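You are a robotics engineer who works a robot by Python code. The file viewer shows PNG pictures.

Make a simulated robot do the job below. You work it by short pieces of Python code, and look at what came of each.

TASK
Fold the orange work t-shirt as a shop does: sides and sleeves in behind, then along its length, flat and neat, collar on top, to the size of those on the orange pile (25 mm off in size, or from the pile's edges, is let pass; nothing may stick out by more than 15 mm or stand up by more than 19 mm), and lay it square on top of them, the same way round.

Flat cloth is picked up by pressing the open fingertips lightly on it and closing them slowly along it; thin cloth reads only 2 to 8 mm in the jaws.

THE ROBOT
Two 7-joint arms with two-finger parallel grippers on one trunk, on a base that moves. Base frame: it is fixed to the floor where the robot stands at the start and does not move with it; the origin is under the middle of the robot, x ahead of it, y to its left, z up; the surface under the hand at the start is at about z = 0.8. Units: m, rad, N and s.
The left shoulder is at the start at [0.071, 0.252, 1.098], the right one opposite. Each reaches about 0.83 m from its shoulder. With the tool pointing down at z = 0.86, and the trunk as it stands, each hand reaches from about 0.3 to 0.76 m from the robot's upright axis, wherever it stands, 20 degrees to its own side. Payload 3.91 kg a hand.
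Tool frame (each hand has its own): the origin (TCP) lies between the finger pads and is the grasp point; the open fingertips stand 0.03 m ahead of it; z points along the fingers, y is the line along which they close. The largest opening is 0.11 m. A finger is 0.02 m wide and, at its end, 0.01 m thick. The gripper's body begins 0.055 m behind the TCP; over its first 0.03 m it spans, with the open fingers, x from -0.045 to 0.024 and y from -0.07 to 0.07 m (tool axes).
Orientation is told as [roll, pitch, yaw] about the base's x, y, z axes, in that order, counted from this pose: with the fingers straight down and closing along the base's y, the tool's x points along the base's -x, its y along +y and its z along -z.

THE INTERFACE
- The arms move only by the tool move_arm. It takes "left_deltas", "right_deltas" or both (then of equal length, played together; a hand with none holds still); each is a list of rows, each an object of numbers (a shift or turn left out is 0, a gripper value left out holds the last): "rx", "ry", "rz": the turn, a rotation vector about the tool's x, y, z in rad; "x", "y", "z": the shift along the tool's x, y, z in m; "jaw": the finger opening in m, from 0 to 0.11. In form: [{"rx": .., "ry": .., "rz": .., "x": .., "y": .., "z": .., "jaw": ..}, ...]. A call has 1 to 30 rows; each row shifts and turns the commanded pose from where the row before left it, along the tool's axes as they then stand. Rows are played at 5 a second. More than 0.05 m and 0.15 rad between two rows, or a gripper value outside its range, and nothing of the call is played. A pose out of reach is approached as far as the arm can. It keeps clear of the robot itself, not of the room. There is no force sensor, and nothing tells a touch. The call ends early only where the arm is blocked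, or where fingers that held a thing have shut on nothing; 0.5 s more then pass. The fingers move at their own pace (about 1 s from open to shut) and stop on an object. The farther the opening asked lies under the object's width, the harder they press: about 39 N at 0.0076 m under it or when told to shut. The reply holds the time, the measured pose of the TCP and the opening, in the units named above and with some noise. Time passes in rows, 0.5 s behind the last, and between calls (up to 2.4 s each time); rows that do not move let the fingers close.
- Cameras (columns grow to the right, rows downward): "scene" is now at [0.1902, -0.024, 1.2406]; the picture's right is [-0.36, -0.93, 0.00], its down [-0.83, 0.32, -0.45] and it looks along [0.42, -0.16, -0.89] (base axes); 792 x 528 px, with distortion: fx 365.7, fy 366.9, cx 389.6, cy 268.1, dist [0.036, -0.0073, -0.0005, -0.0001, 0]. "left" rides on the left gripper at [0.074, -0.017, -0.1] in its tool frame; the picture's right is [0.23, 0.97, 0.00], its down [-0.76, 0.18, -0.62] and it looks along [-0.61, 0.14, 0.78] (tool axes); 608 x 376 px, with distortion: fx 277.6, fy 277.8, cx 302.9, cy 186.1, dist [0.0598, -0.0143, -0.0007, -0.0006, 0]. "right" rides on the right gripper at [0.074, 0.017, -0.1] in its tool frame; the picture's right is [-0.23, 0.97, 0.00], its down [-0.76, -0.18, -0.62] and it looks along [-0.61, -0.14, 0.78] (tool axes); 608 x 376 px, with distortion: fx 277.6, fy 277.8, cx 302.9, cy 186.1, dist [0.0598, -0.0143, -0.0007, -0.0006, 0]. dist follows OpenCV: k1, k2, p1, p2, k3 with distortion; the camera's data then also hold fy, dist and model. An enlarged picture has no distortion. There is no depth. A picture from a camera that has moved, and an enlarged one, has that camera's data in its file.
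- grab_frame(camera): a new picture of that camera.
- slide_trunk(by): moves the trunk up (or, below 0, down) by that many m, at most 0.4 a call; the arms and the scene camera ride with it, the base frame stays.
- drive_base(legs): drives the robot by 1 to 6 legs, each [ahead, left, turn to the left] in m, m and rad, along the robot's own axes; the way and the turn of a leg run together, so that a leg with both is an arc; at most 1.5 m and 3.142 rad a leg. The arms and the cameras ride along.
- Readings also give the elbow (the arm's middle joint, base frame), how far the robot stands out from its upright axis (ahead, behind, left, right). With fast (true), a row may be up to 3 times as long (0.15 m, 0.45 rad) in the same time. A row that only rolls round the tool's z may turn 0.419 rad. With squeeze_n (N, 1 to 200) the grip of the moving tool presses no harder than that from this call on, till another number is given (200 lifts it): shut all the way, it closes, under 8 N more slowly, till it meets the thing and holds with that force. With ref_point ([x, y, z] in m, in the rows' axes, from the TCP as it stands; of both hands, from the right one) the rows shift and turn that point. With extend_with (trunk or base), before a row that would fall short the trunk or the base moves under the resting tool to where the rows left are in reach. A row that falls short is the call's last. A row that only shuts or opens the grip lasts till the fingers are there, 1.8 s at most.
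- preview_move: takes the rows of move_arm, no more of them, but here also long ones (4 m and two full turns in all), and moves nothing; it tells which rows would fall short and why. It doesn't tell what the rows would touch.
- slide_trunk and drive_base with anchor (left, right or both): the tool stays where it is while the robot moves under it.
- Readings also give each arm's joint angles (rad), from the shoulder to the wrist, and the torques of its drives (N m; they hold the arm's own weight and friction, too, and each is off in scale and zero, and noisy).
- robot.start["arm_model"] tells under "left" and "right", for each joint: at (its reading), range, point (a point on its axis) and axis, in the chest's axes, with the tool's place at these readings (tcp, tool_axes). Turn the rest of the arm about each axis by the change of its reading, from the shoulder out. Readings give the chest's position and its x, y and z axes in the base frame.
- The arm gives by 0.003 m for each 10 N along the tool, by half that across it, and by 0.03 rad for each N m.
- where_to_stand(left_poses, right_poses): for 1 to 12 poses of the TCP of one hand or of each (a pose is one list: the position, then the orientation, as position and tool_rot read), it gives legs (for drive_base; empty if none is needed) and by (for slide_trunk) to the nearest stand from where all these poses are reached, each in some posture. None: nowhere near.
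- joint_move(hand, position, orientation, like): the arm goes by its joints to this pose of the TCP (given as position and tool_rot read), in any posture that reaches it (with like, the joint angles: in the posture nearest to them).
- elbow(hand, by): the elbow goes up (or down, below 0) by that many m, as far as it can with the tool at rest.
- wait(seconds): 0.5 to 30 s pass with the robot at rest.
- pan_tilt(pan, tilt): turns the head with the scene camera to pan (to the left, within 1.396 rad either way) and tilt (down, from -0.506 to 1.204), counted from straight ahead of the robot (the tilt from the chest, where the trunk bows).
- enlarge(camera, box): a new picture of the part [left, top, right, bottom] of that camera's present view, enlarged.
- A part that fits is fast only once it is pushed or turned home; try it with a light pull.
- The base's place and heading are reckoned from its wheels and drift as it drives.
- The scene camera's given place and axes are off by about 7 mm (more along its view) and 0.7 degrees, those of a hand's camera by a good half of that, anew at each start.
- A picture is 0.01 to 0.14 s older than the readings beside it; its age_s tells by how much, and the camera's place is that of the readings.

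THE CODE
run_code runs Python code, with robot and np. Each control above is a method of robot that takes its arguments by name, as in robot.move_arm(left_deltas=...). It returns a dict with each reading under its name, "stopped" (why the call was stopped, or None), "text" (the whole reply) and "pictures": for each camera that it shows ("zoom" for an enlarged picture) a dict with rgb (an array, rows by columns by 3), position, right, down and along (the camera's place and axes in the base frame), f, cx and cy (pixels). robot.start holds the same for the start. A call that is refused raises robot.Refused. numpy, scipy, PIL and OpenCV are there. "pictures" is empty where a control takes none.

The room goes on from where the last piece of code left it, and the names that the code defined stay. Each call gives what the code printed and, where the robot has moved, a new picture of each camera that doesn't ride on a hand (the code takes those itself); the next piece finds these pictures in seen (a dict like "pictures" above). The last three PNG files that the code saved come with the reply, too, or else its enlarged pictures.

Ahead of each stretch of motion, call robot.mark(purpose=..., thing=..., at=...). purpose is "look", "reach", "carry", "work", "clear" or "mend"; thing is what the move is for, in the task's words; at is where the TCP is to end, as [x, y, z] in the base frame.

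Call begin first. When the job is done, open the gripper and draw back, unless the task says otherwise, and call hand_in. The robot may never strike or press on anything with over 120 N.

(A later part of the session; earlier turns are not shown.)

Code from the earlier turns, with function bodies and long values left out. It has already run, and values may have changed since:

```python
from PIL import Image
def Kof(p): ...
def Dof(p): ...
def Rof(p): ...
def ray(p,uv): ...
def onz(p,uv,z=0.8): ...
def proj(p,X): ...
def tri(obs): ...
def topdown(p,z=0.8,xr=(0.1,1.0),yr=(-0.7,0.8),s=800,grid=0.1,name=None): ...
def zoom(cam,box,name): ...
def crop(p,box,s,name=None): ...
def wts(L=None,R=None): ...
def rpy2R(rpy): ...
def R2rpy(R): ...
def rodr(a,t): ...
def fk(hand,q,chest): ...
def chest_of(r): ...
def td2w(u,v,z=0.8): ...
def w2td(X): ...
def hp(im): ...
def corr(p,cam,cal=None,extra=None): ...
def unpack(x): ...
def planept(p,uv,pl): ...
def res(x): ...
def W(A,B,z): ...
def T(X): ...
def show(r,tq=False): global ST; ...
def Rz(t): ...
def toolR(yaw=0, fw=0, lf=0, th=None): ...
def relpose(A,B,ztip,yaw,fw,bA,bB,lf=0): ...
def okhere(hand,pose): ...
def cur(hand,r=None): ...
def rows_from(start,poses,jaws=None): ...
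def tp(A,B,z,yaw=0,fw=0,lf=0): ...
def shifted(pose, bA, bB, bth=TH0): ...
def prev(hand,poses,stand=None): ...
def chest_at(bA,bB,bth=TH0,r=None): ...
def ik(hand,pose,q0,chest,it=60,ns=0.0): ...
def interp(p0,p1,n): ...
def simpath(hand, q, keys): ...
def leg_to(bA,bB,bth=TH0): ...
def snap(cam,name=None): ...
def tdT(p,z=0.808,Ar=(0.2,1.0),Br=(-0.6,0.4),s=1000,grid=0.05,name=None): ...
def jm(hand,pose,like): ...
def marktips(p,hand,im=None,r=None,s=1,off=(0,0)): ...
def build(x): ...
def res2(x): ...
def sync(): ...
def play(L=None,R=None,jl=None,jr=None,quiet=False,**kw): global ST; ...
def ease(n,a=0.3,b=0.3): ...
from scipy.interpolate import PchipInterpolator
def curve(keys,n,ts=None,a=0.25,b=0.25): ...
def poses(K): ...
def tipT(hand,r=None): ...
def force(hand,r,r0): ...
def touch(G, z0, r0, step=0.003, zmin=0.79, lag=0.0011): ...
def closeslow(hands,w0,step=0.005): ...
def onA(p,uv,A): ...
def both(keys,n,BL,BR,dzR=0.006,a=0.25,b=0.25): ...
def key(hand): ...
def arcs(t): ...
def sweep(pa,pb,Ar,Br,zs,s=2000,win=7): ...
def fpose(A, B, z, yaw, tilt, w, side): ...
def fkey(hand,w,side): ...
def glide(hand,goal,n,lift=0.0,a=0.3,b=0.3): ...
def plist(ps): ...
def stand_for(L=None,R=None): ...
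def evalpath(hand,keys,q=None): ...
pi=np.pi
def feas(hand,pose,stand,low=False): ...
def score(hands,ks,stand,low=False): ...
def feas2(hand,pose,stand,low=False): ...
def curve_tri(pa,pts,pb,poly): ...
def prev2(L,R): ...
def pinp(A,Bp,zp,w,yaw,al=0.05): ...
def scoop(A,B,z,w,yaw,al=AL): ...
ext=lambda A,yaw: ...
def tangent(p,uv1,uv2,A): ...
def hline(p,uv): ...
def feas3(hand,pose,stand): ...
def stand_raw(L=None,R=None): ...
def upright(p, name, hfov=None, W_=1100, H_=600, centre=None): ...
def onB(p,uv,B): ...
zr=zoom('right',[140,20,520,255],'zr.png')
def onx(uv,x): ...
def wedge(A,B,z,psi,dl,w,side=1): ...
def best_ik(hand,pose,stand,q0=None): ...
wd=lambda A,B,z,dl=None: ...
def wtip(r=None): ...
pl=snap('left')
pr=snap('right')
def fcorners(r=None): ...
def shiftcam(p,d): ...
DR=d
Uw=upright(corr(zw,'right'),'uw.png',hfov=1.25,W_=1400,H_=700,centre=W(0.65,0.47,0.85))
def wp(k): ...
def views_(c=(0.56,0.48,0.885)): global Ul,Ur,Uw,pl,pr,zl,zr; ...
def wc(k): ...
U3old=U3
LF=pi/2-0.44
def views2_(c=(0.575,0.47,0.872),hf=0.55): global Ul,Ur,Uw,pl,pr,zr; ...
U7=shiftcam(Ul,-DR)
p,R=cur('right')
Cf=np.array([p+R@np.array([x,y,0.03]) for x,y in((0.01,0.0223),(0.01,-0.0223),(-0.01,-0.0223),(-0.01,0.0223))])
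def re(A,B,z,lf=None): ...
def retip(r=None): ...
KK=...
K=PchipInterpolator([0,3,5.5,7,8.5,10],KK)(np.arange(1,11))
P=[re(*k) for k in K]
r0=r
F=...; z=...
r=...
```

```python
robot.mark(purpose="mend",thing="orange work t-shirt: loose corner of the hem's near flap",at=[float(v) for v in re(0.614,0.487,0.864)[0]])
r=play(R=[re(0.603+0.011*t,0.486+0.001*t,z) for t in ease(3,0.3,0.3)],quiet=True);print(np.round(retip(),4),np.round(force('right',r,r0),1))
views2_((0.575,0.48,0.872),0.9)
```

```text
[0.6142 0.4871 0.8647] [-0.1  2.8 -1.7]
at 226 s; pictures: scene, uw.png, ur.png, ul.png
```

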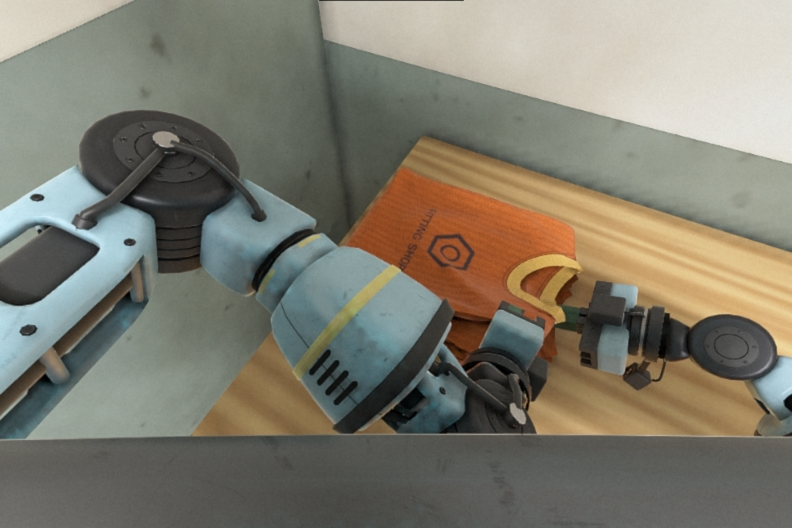

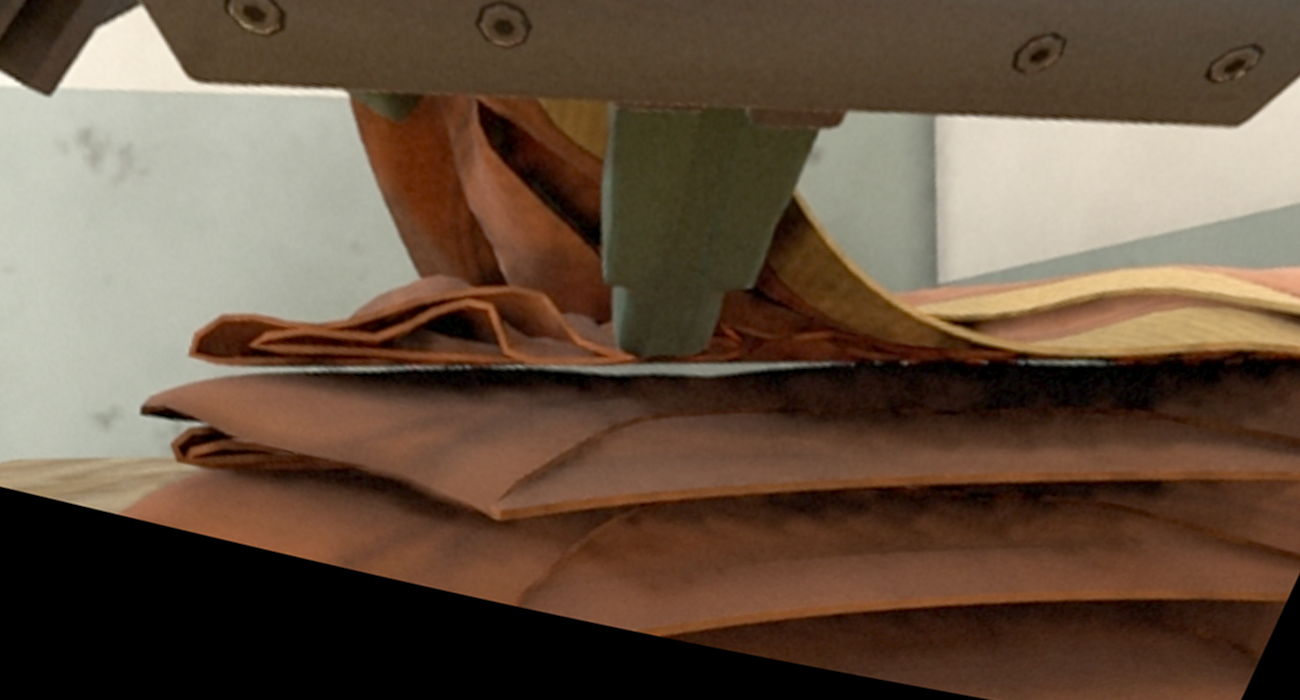

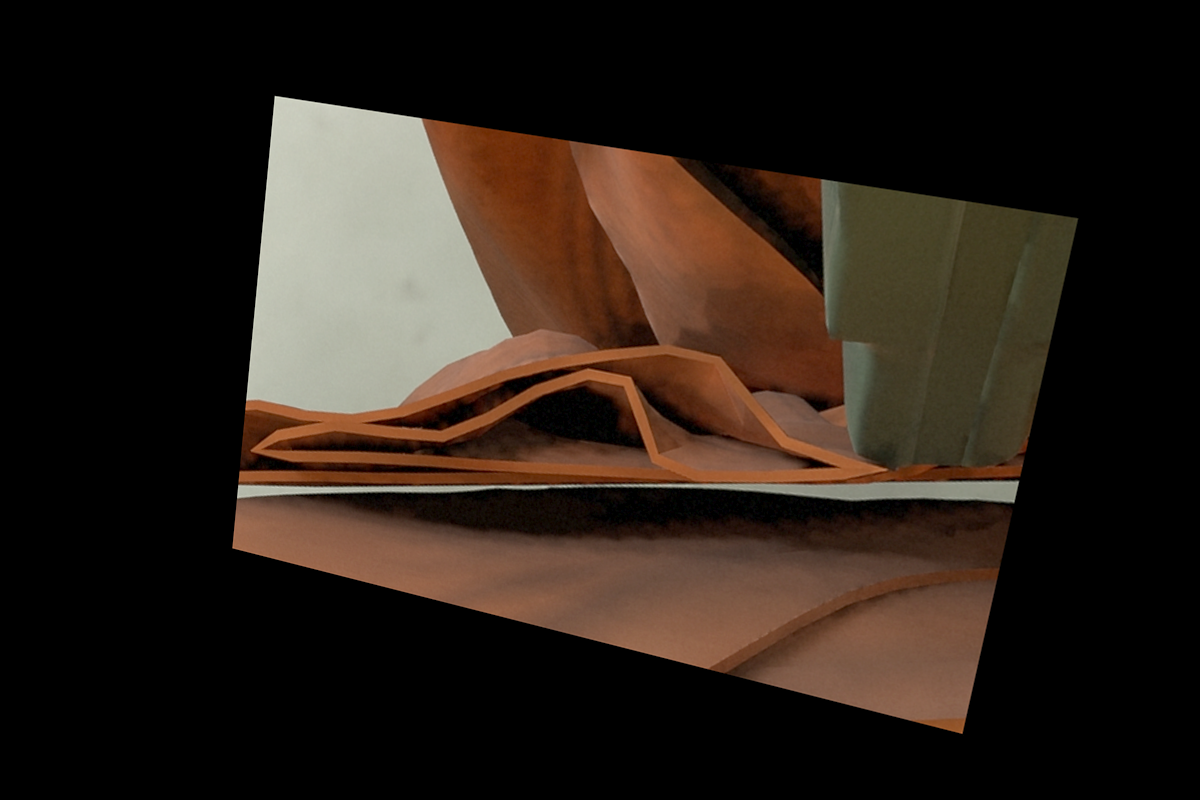

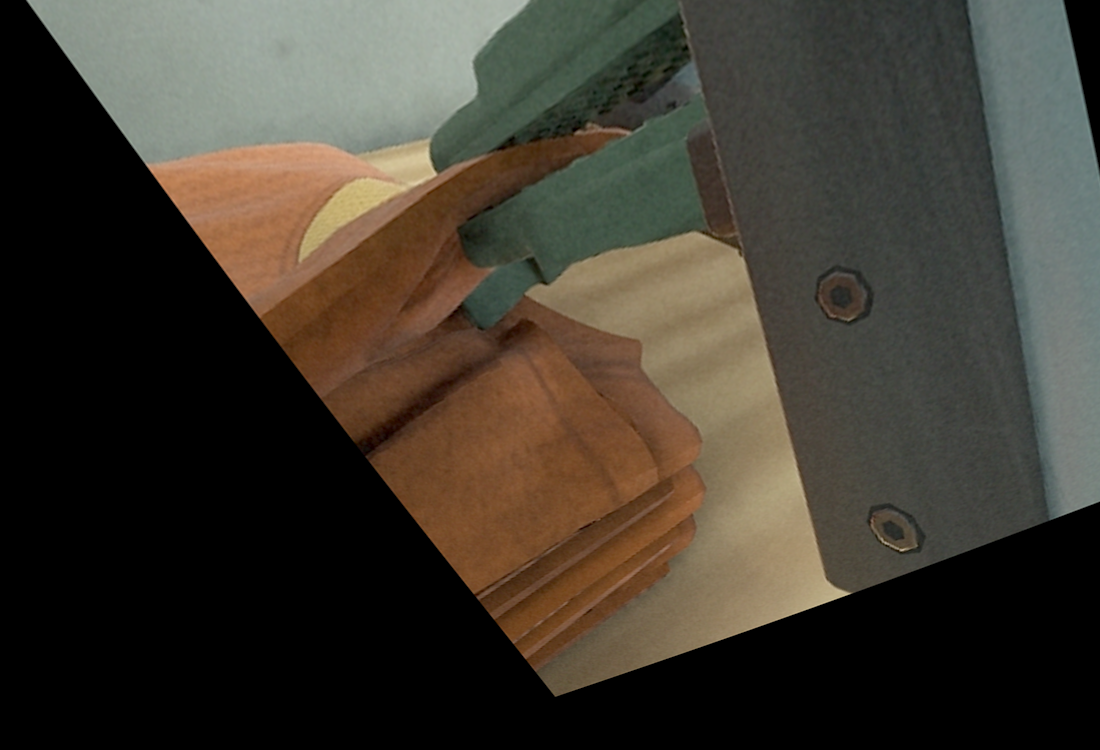

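```python
KK=np.array([(0.614,0.487,z),(0.615,0.483,0.872),(0.635,0.476,0.876),(0.70,0.474,0.877)])
K=PchipInterpolator([0,2,4,10],KK)(np.arange(1,11))
P=[re(*k) for k in K]
print(prev('right',P+[re(0.73,0.485,0.866)])[:200])
robot.mark(purpose="mend",thing="orange work t-shirt: loose corner of the hem's far flap",at=[float(v) for v in P[-1][0]])
r=play(R=P,quiet=True);print(np.round(retip(),4),r['left_width'],r['right_elbow'])
def views2_(c=(0.575,0.47,0.872),hf=0.9,cw=(0.66,0.47,0.865)):
    global pl,pr,zr,Ur,Ul,Uw
    pl=snap('left');pr=snap('right')
    uv=proj(corr(pr,'right'),W(*c))[0];hw=140
    x0=int(np.clip(uv[0]-hw,0,608-2*hw));y0=int(max(0,uv[1]-hw*0.62))
    zr=zoom('right',[x0,y0,x0+2*hw,int(y0+hw*1.24)],'zr.png')
    Uw=upright(corr(pr,'right'),'uw.png',hfov=1.7,W_=1400,H_=650,centre=W(*cw))
    Ur=upright(corr(zr,'right'),'ur.png',hfov=hf,W_=1300,H_=700,centre=W(*c))
    Ul=upright(corr(pl,'left'),'ul.png',hfov=1.5,W_=1100,H_=750,centre=W(0.55,0.49,0.88))
views2_((0.735,0.48,0.87),0.9,(0.68,0.48,0.865))
```

```text
every row is in reach
[0.6996 0.4739 0.877 ] 0.0073 [0.4819, 0.0231, 1.0001]
at 229 s; pictures: scene, uw.png, ur.png, ul.png
```

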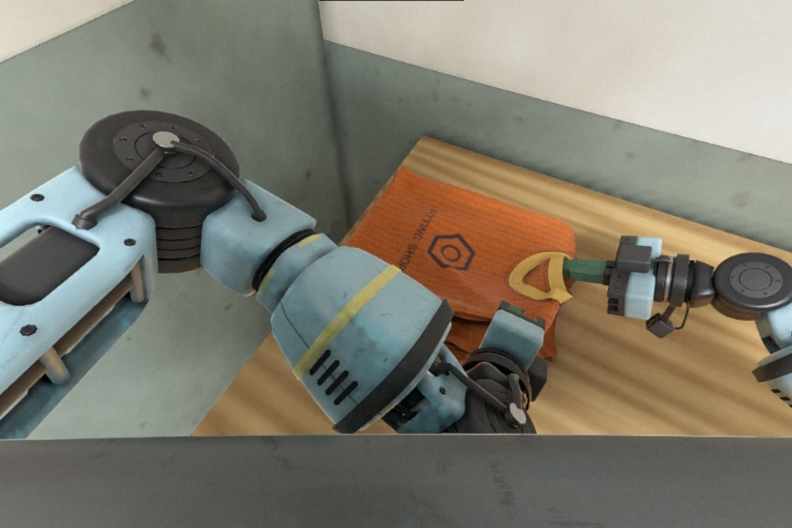

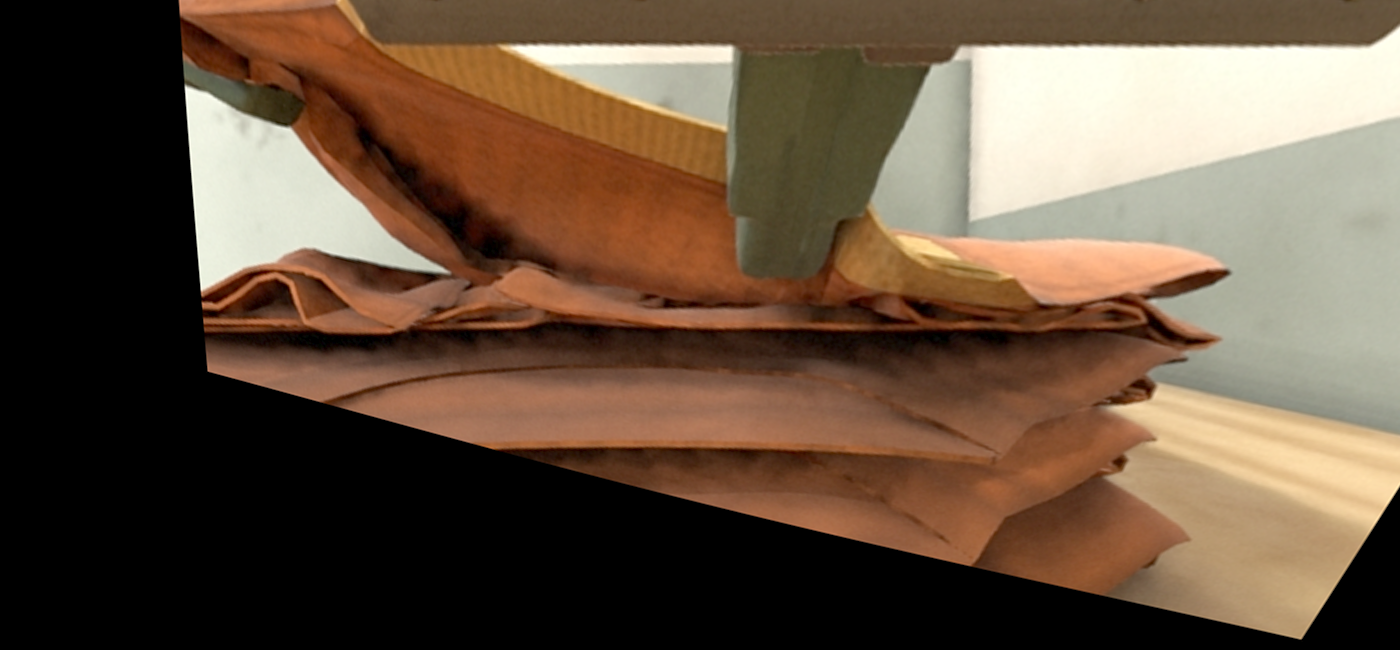

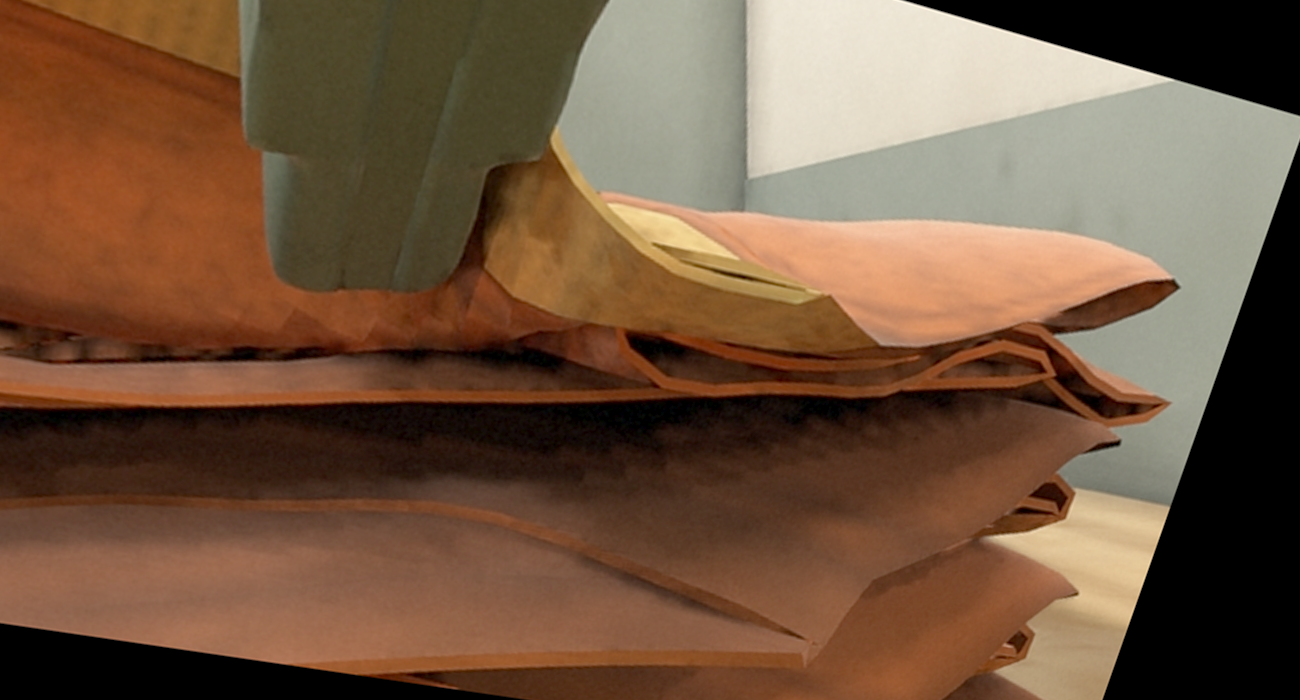

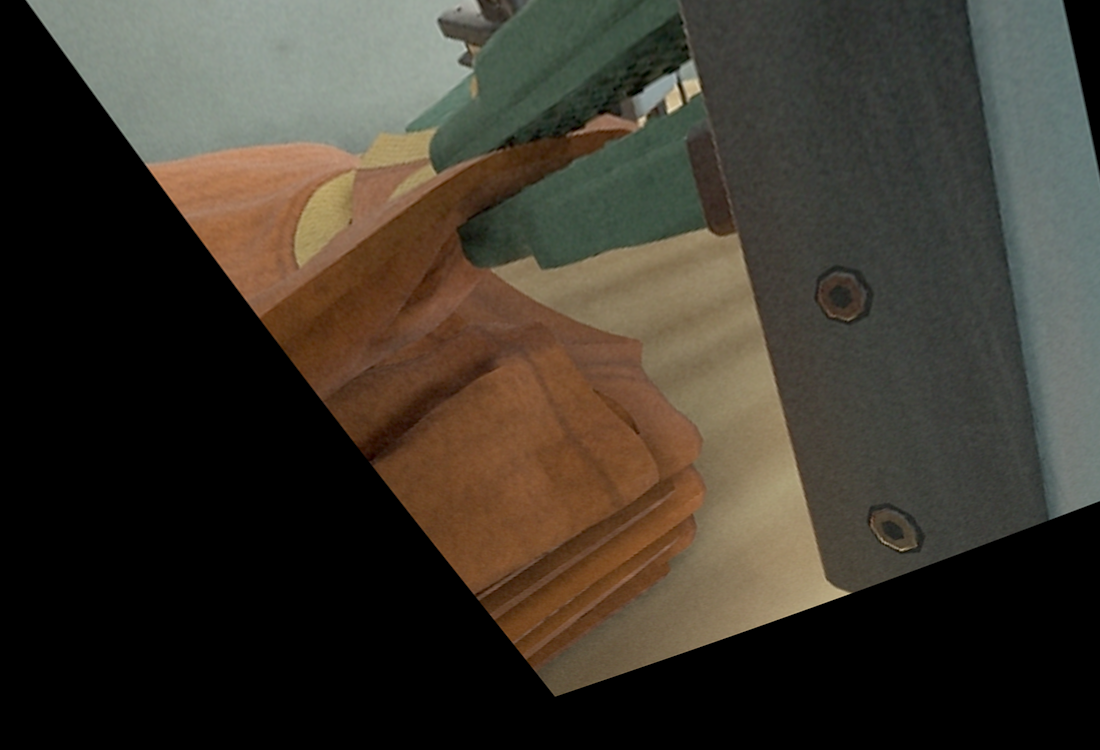

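```python
zs=zoom('scene',[490,210,640,340],'zs.png')
cs=corr(zs,'scene')
Ufar=Ur
for nm,a,Bv in [('seam',(620,330),0.48),('flap low',(665,388),0.48),('hem tip',(1170,402),0.482),('inner fold',(1052,370),0.485),('collar tip',(830,297),0.43),('neck seam',(880,345),0.44),('shoulder',(1180,287),0.47),('pile corner',(1120,442),0.47),('pile hem',(1073,495),0.49),('band low',(490,275),0.475),('band top',(552,135),0.45)]:
    print(nm,np.round(onB(Ur,a,Bv),4))
print(np.round(proj(cs,[W(0.73,0.48,0.872),W(0.70,0.478,0.886),W(0.809,0.481,0.861),W(0.733,0.427,0.875)])))
```

```text
seam [0.7311 0.48   0.8725]
flap low [0.737  0.48   0.8652]
hem tip [0.8159 0.482  0.8615]
inner fold [0.7977 0.485  0.8663]
collar tip [0.7344 0.43   0.8762]
neck seam [0.745  0.44   0.8716]
shoulder [0.8071 0.47   0.878 ]
pile corner [0.7976 0.47   0.8574]
pile hem [0.8052 0.49   0.8473]
band low [0.7137 0.475  0.879 ]
band top [0.7144 0.45   0.8921]
[[352. 180.]
 [350. 217.]
 [387.  65.]
 [490. 222.]]
at 230 s; pictures: zs.png
```

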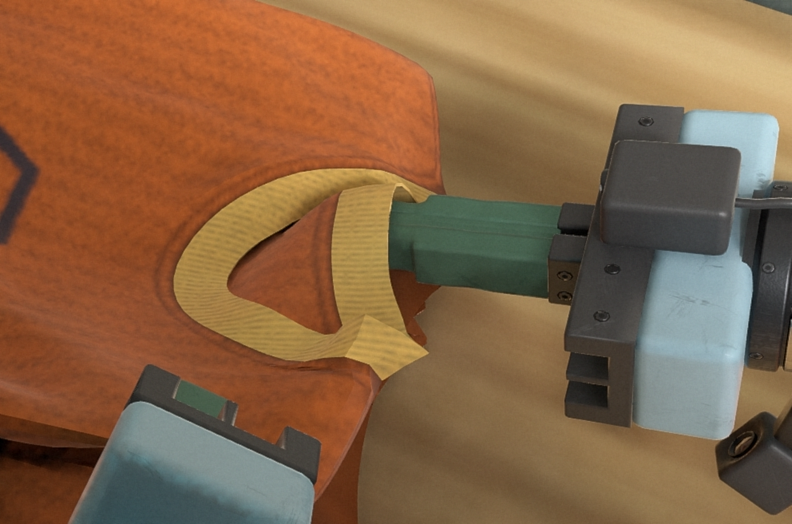

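```python
KK=np.array([(0.70,0.474,0.877),(0.722,0.481,0.879),(0.741,0.486,0.877),(0.742,0.487,0.871)])
K=PchipInterpolator([0,2.5,5,7],KK)(np.arange(1,8))
P=[re(*k) for k in K]
robot.mark(purpose="mend",thing="orange work t-shirt: loose corner of the hem's far flap",at=[float(v) for v in P[-1][0]])
r=play(R=P,quiet=True);print(np.round(retip(),4),r['left_width'],r['right_elbow']);r0=r
views2_((0.755,0.48,0.87),0.9,(0.72,0.48,0.865))
zs=zoom('scene',[470,190,650,340],'zs.png')
Image.fromarray(Uw['rgb']).save('uw.png');Image.fromarray(Ur['rgb']).save('ur.png')
```

```text
[0.742  0.4873 0.8715] 0.0073 [0.51, 0.0528, 0.9909]
at 233 s; pictures: scene, zs.png, uw.png, ur.png
```

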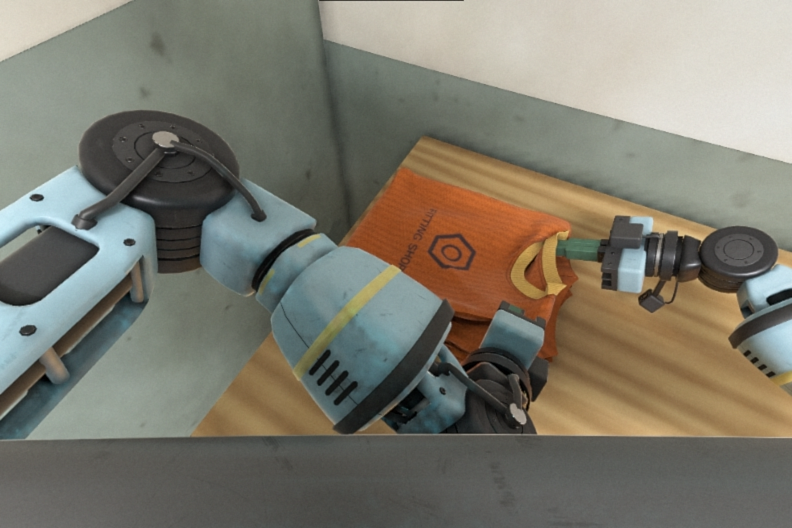

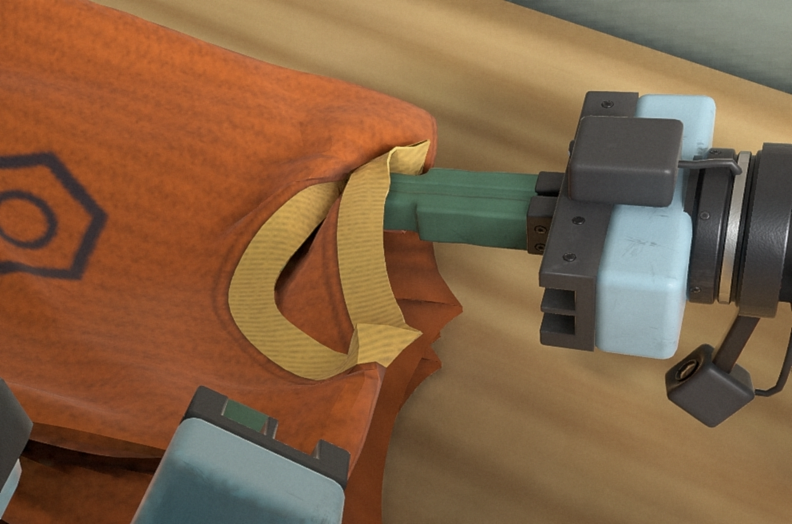

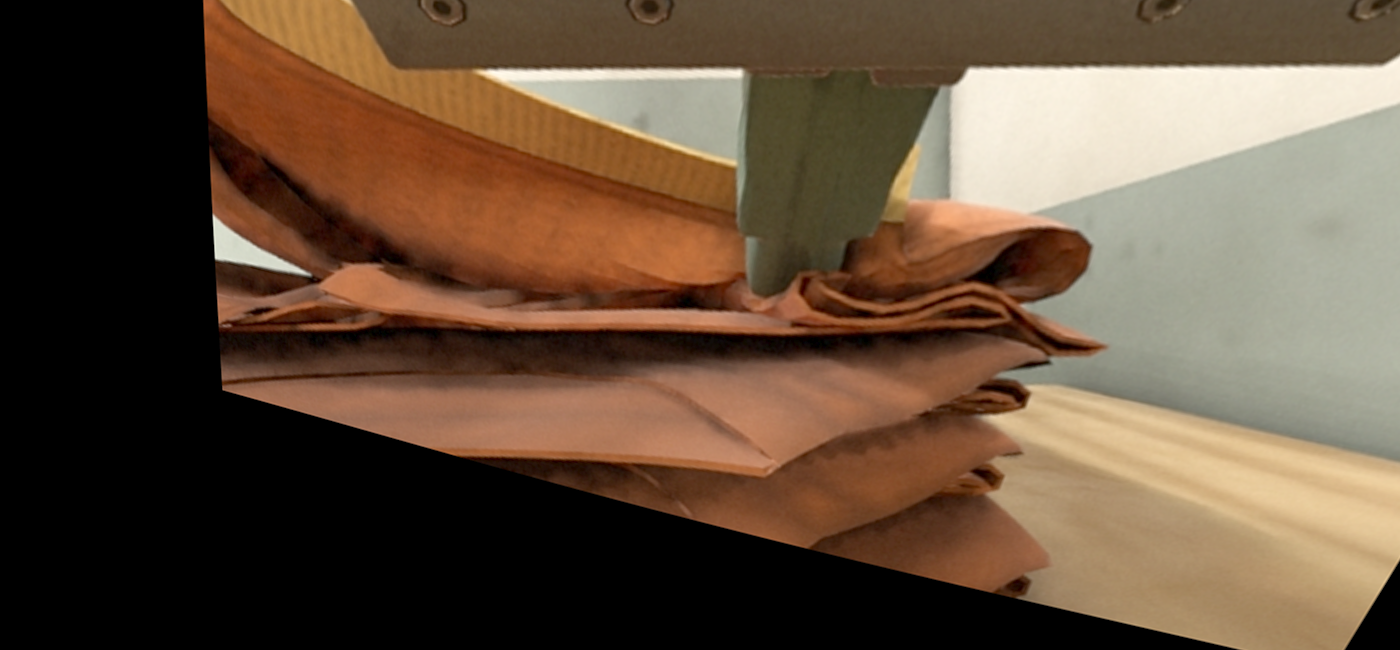

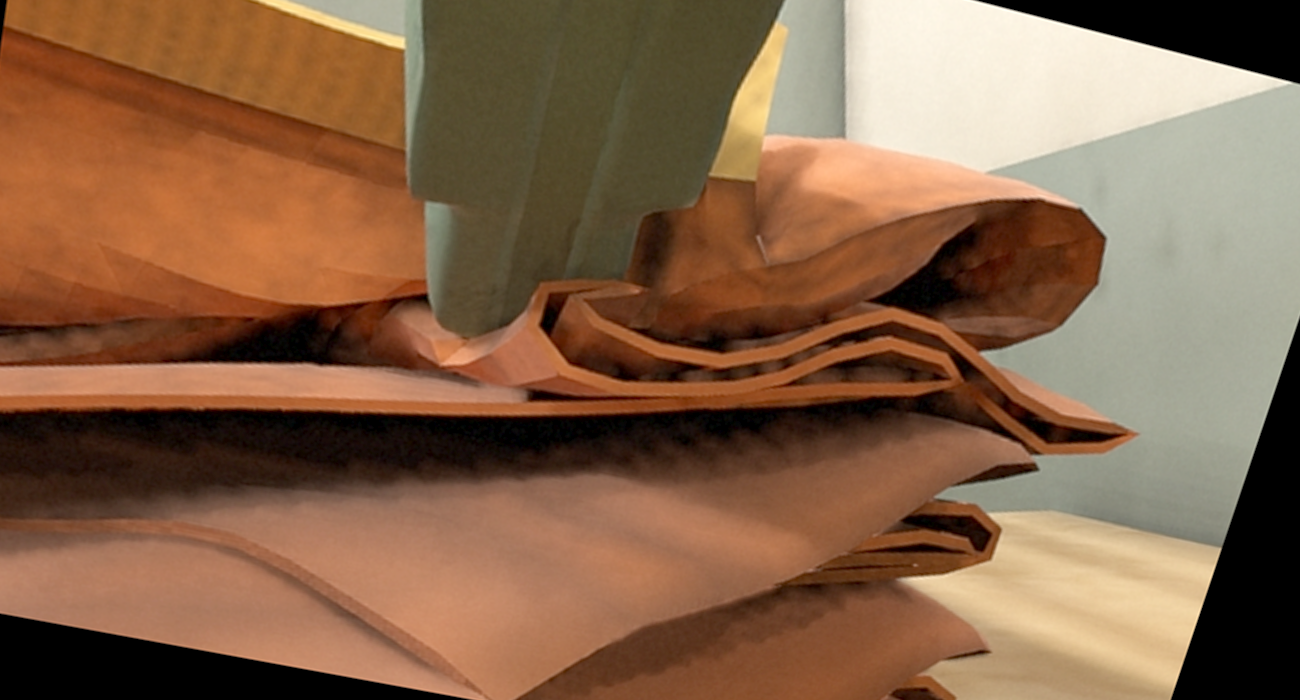

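```python
robot.mark(purpose="mend",thing="orange work t-shirt: loose corner of the hem's far flap",at=[float(v) for v in re(0.712,0.488,0.866)[0]])
z=0.8675
r=play(R=[re(0.742,0.487,z)],quiet=True);F=force('right',r,r0);print(np.round(retip(),4),np.round(F,1))
while retip()[2]-z<0.0009 and z>0.864:
    z-=0.0015;r=play(R=[re(0.742,0.487,z)],quiet=True);F=force('right',r,r0);print(z,np.round(retip(),4),np.round(F,1))
if F[2]<7:
    r=play(R=[re(0.742-0.028*t,0.487+0.001*t,z) for t in ease(6,0.3,0.3)],quiet=True);print(np.round(retip(),4),np.round(force('right',r,r0),1))
views2_((0.755,0.48,0.87),0.9,(0.70,0.48,0.865))
zs=zoom('scene',[470,190,650,340],'zs.png')
Image.fromarray(Uw['rgb']).save('uw.png');Image.fromarray(Ur['rgb']).save('ur.png')
```

```text
[0.7421 0.4875 0.8694] [-0.6 -1.5  3.5]
[0.7141 0.488  0.8677] [ 0.8 -0.3  0.1]
at 235 s; pictures: scene, zs.png, uw.png, ur.png
```

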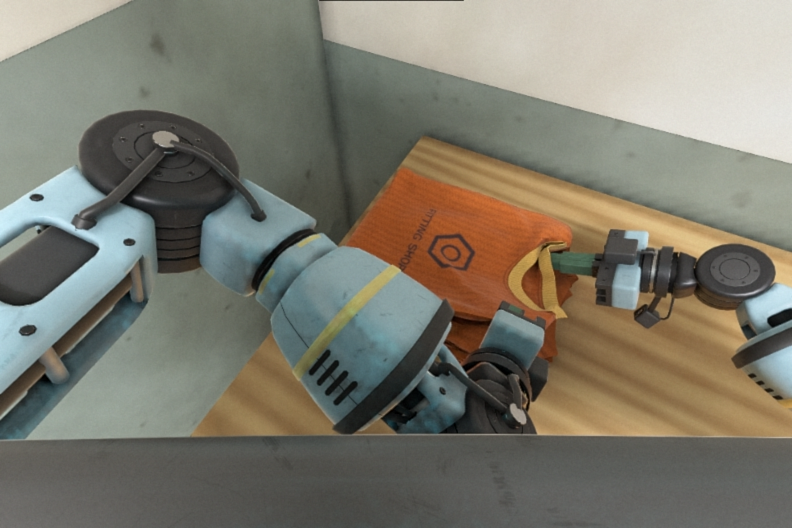

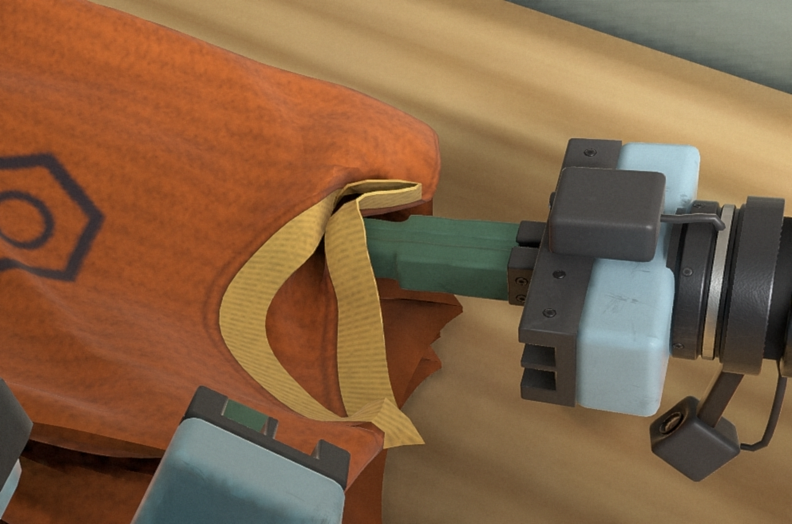

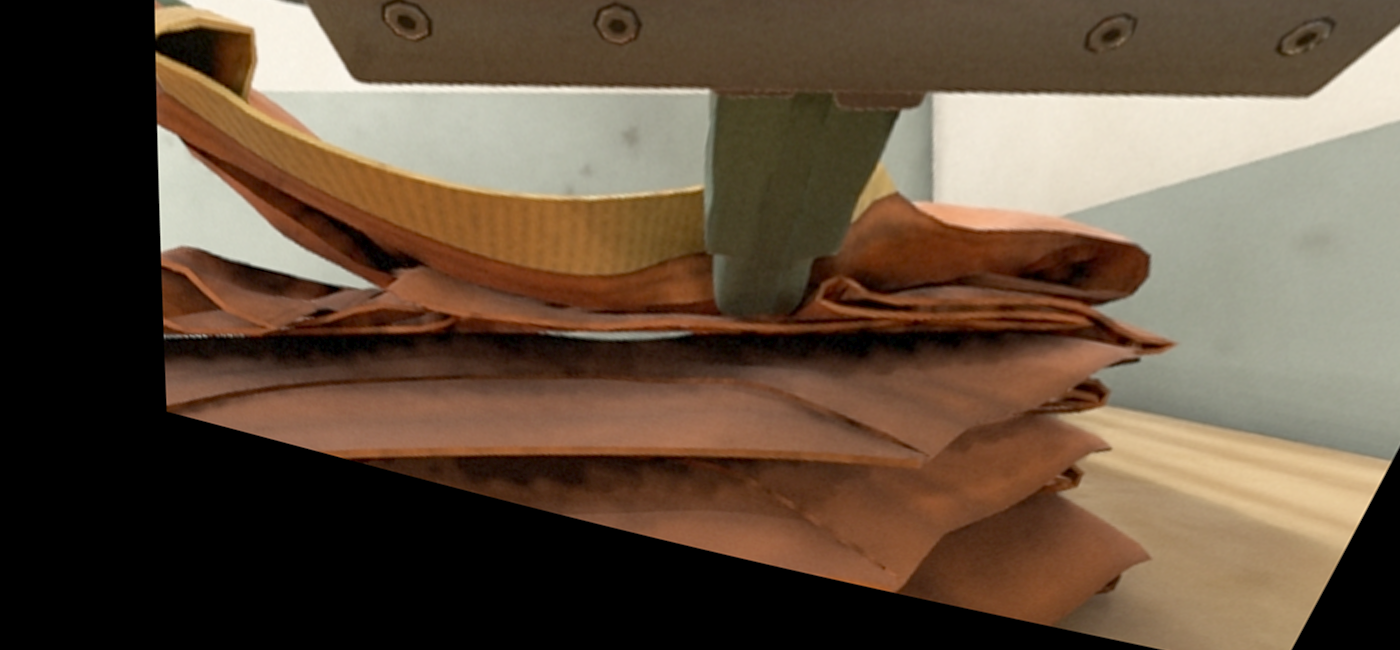

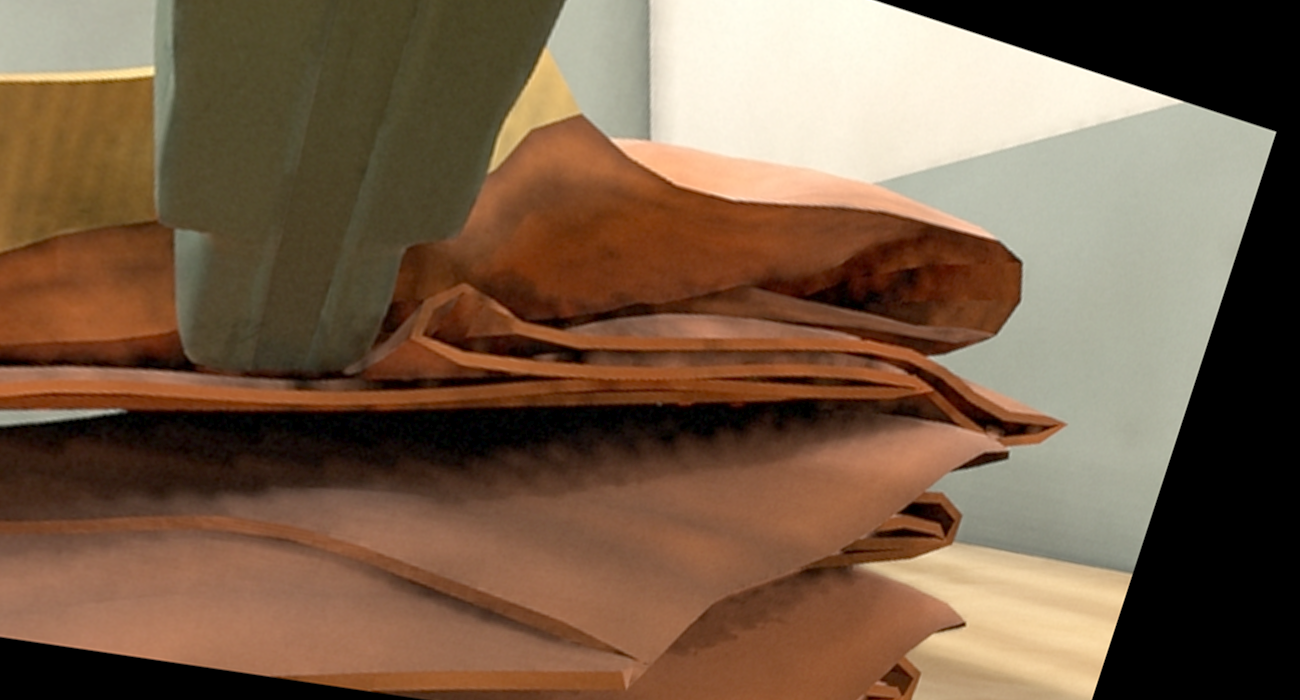

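```python
KK=np.array([(0.714,0.488,0.8677),(0.717,0.487,0.878),(0.735,0.487,0.881),(0.750,0.488,0.877),(0.750,0.488,0.868)])
K=PchipInterpolator([0,2,3.5,5,7],KK)(np.arange(1,8))
P=[re(*k) for k in K]
robot.mark(purpose="mend",thing="orange work t-shirt: loose corner of the hem's far flap",at=[float(v) for v in P[-1][0]])
r=play(R=P,quiet=True);print(np.round(retip(),4),r['left_width'],r['right_elbow']);r0=r
views2_((0.76,0.48,0.87),0.9,(0.72,0.48,0.865))
zs=zoom('scene',[470,190,650,340],'zs.png')
Image.fromarray(Uw['rgb']).save('uw.png');Image.fromarray(Ur['rgb']).save('ur.png')
```

```text
[0.7497 0.4881 0.8691] 0.0073 [0.5131, 0.0599, 0.9881]
at 237 s; pictures: scene, zs.png, uw.png, ur.png
```

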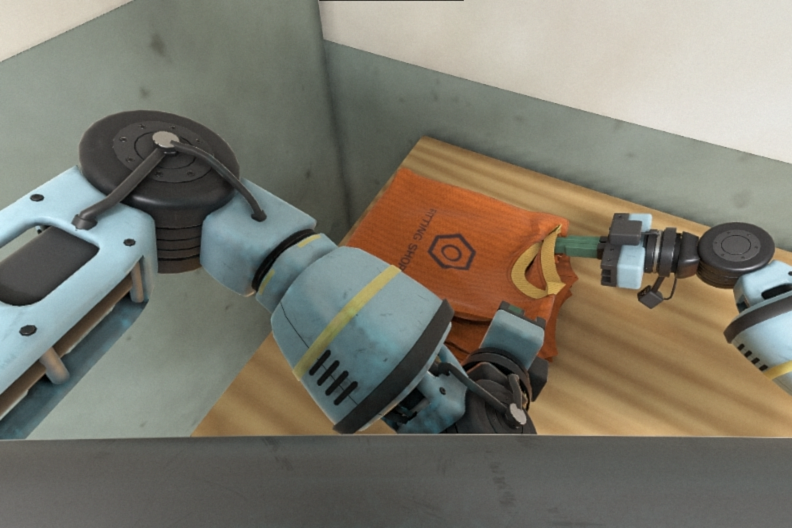

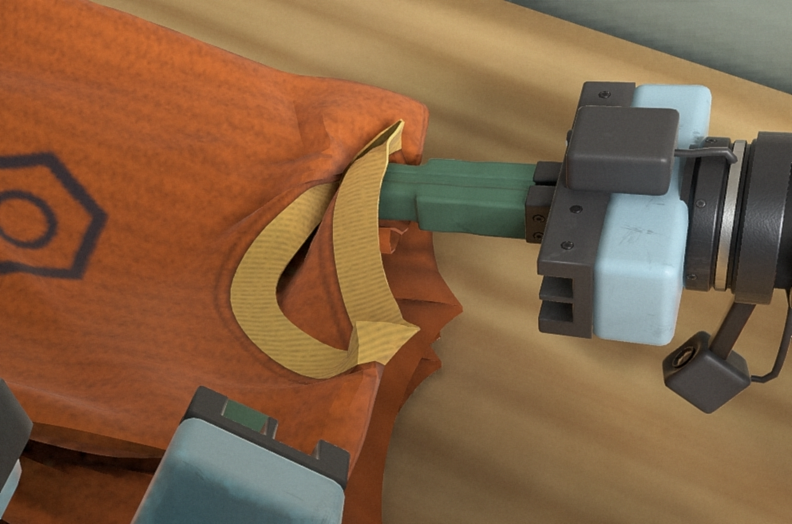

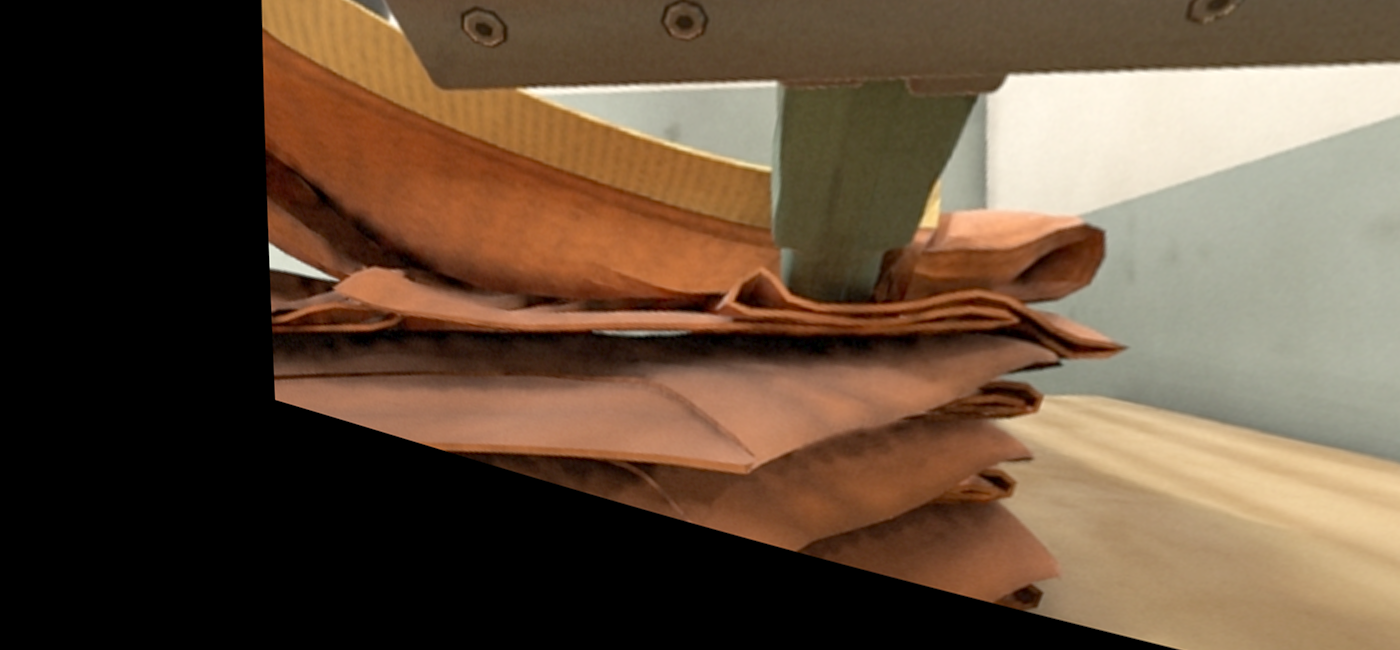

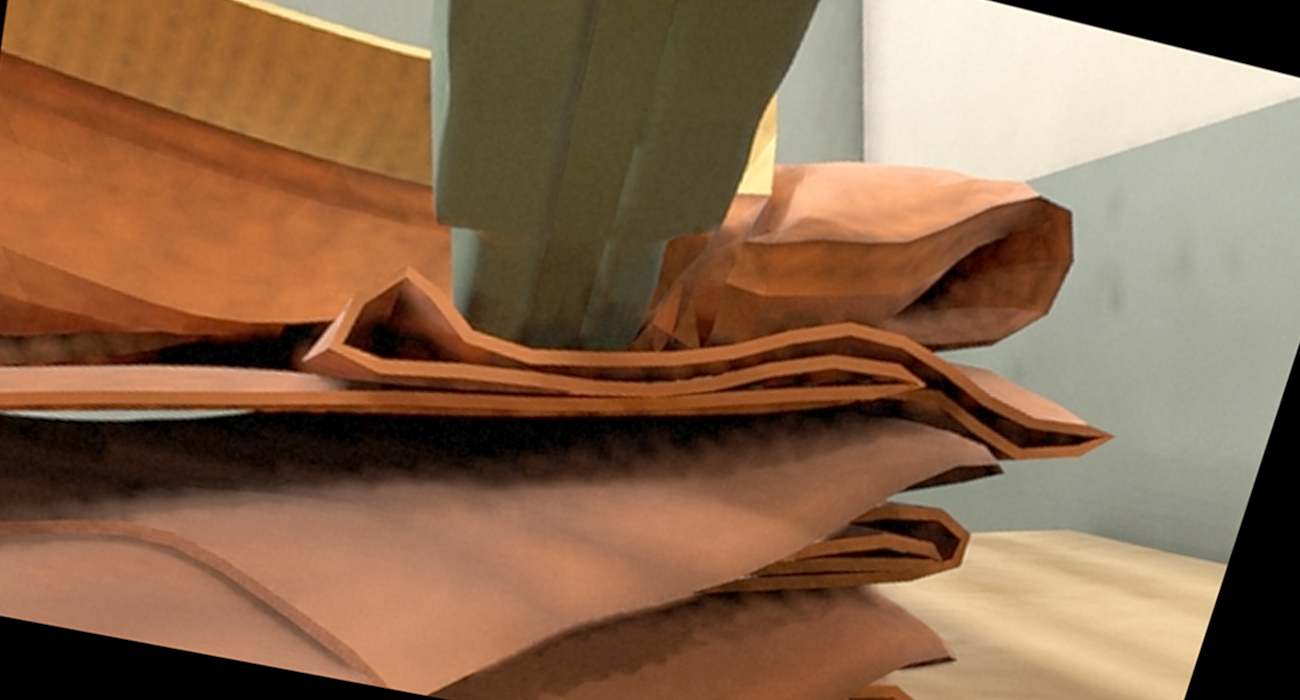

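```python
robot.mark(purpose="mend",thing="orange work t-shirt: loose corner of the hem's far flap",at=[float(v) for v in re(0.72,0.488,0.864)[0]])
z=0.8655
r=play(R=[re(0.750,0.488,z)],quiet=True);F=force('right',r,r0);print(np.round(retip(),4),np.round(F,1))
ze=0.864 if retip()[2]<0.8675 else 0.865
if F[2]<8:
    r=play(R=[re(0.750-0.028*t,0.488,z+(ze-z)*min(1,3*t)) for t in ease(6,0.3,0.3)],quiet=True);print(np.round(retip(),4),np.round(force('right',r,r0),1))
views2_((0.76,0.48,0.87),0.9,(0.70,0.48,0.865))
zs=zoom('scene',[470,190,650,340],'zs.png')
Image.fromarray(Uw['rgb']).save('uw.png');Image.fromarray(Ur['rgb']).save('ur.png')
```

```text
[0.7499 0.4882 0.8684] [0.5 1.9 2.1]
[0.7246 0.4879 0.8676] [7.4 4.6 1.7]
at 240 s; pictures: scene, zs.png, uw.png, ur.png
```

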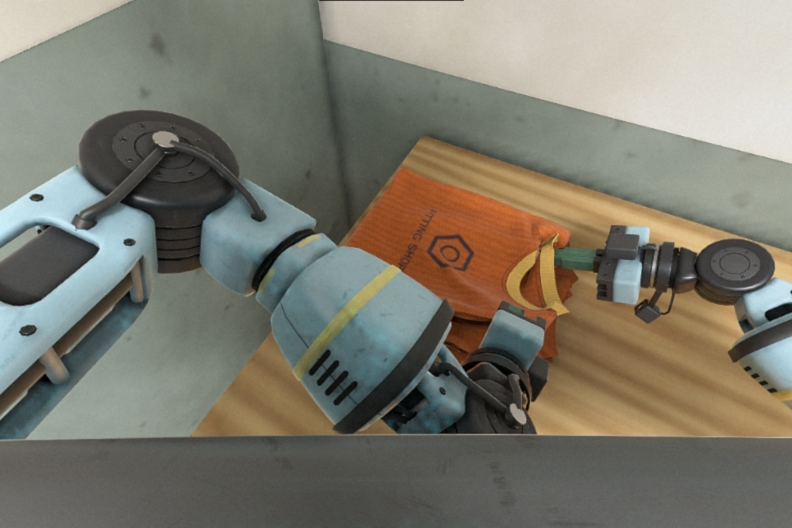

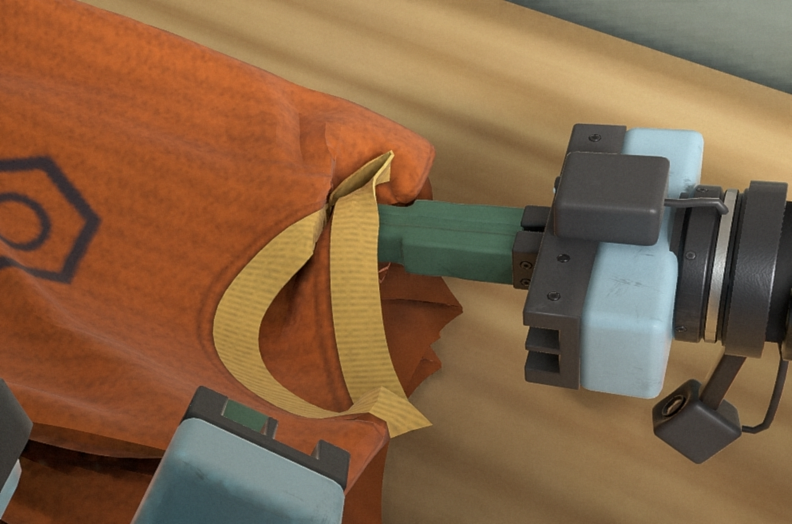

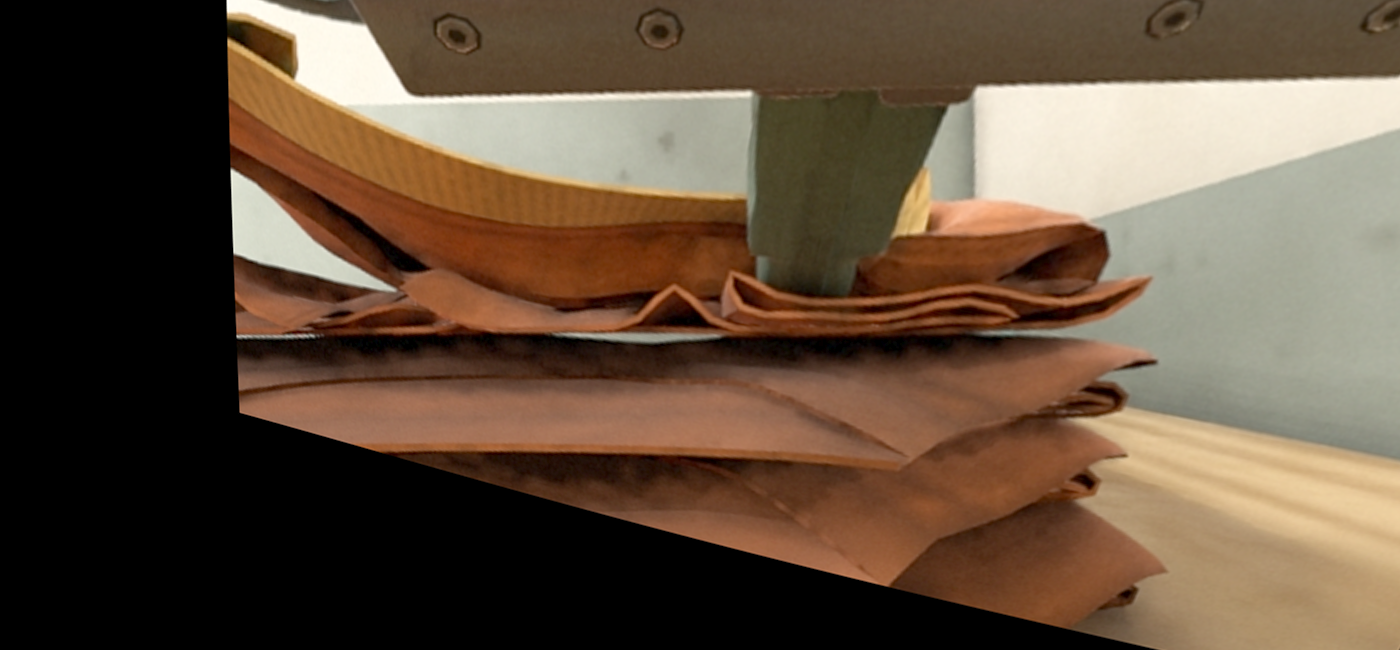

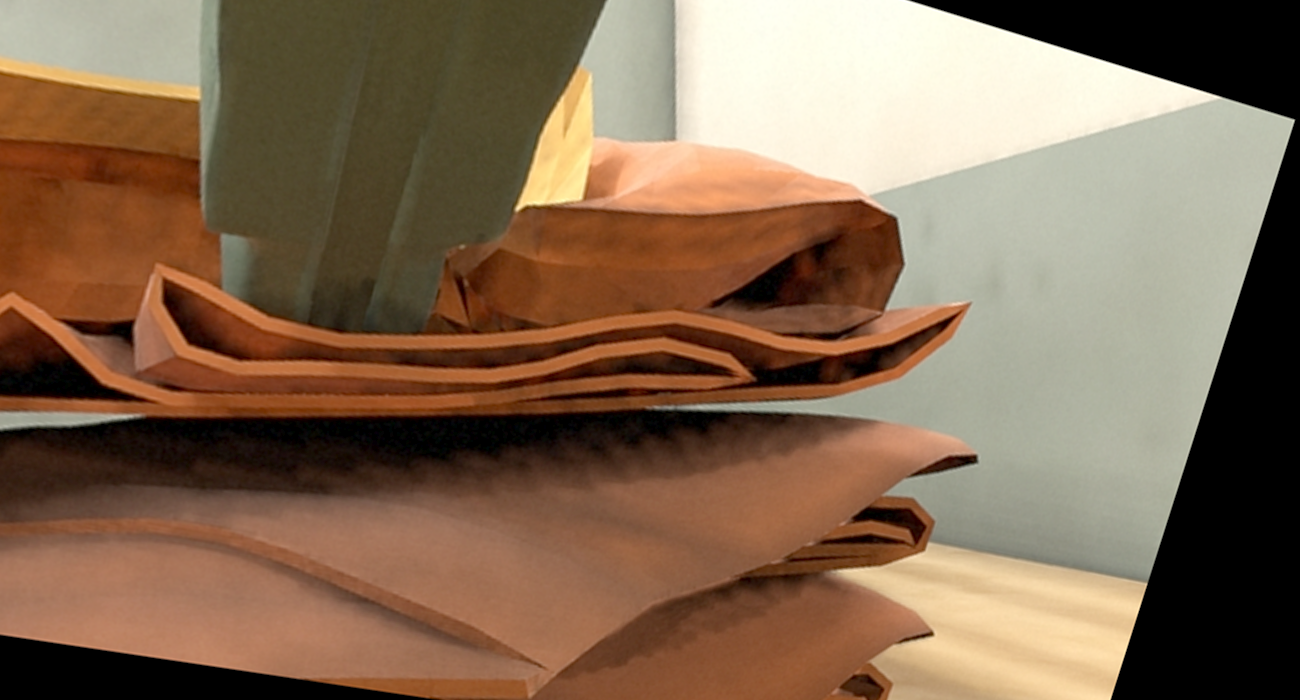

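```python
KK=np.array([(0.722,0.488,0.865),(0.725,0.486,0.874),(0.729,0.46,0.876),(0.733,0.425,0.874),(0.733,0.395,0.876)])
K=PchipInterpolator([0,2,4.5,7,9],KK)(np.arange(1,10))
P=[re(*k) for k in K]
robot.mark(purpose="mend",thing="orange work t-shirt: collar",at=[float(v) for v in P[-1][0]])
r=play(R=P,quiet=True);print(np.round(retip(),4),r['left_width'],r['right_elbow']);r0=r
views2_((0.745,0.47,0.87),0.8,(0.68,0.48,0.865))
zs=zoom('scene',[430,170,670,370],'zs.png')
Image.fromarray(Uw['rgb']).save('uw.png');Image.fromarray(Ur['rgb']).save('ur.png')
```

```text
[0.7325 0.3946 0.8752] 0.0073 [0.4721, 0.0017, 1.018]
at 242 s; pictures: scene, zs.png, uw.png, ur.png
```

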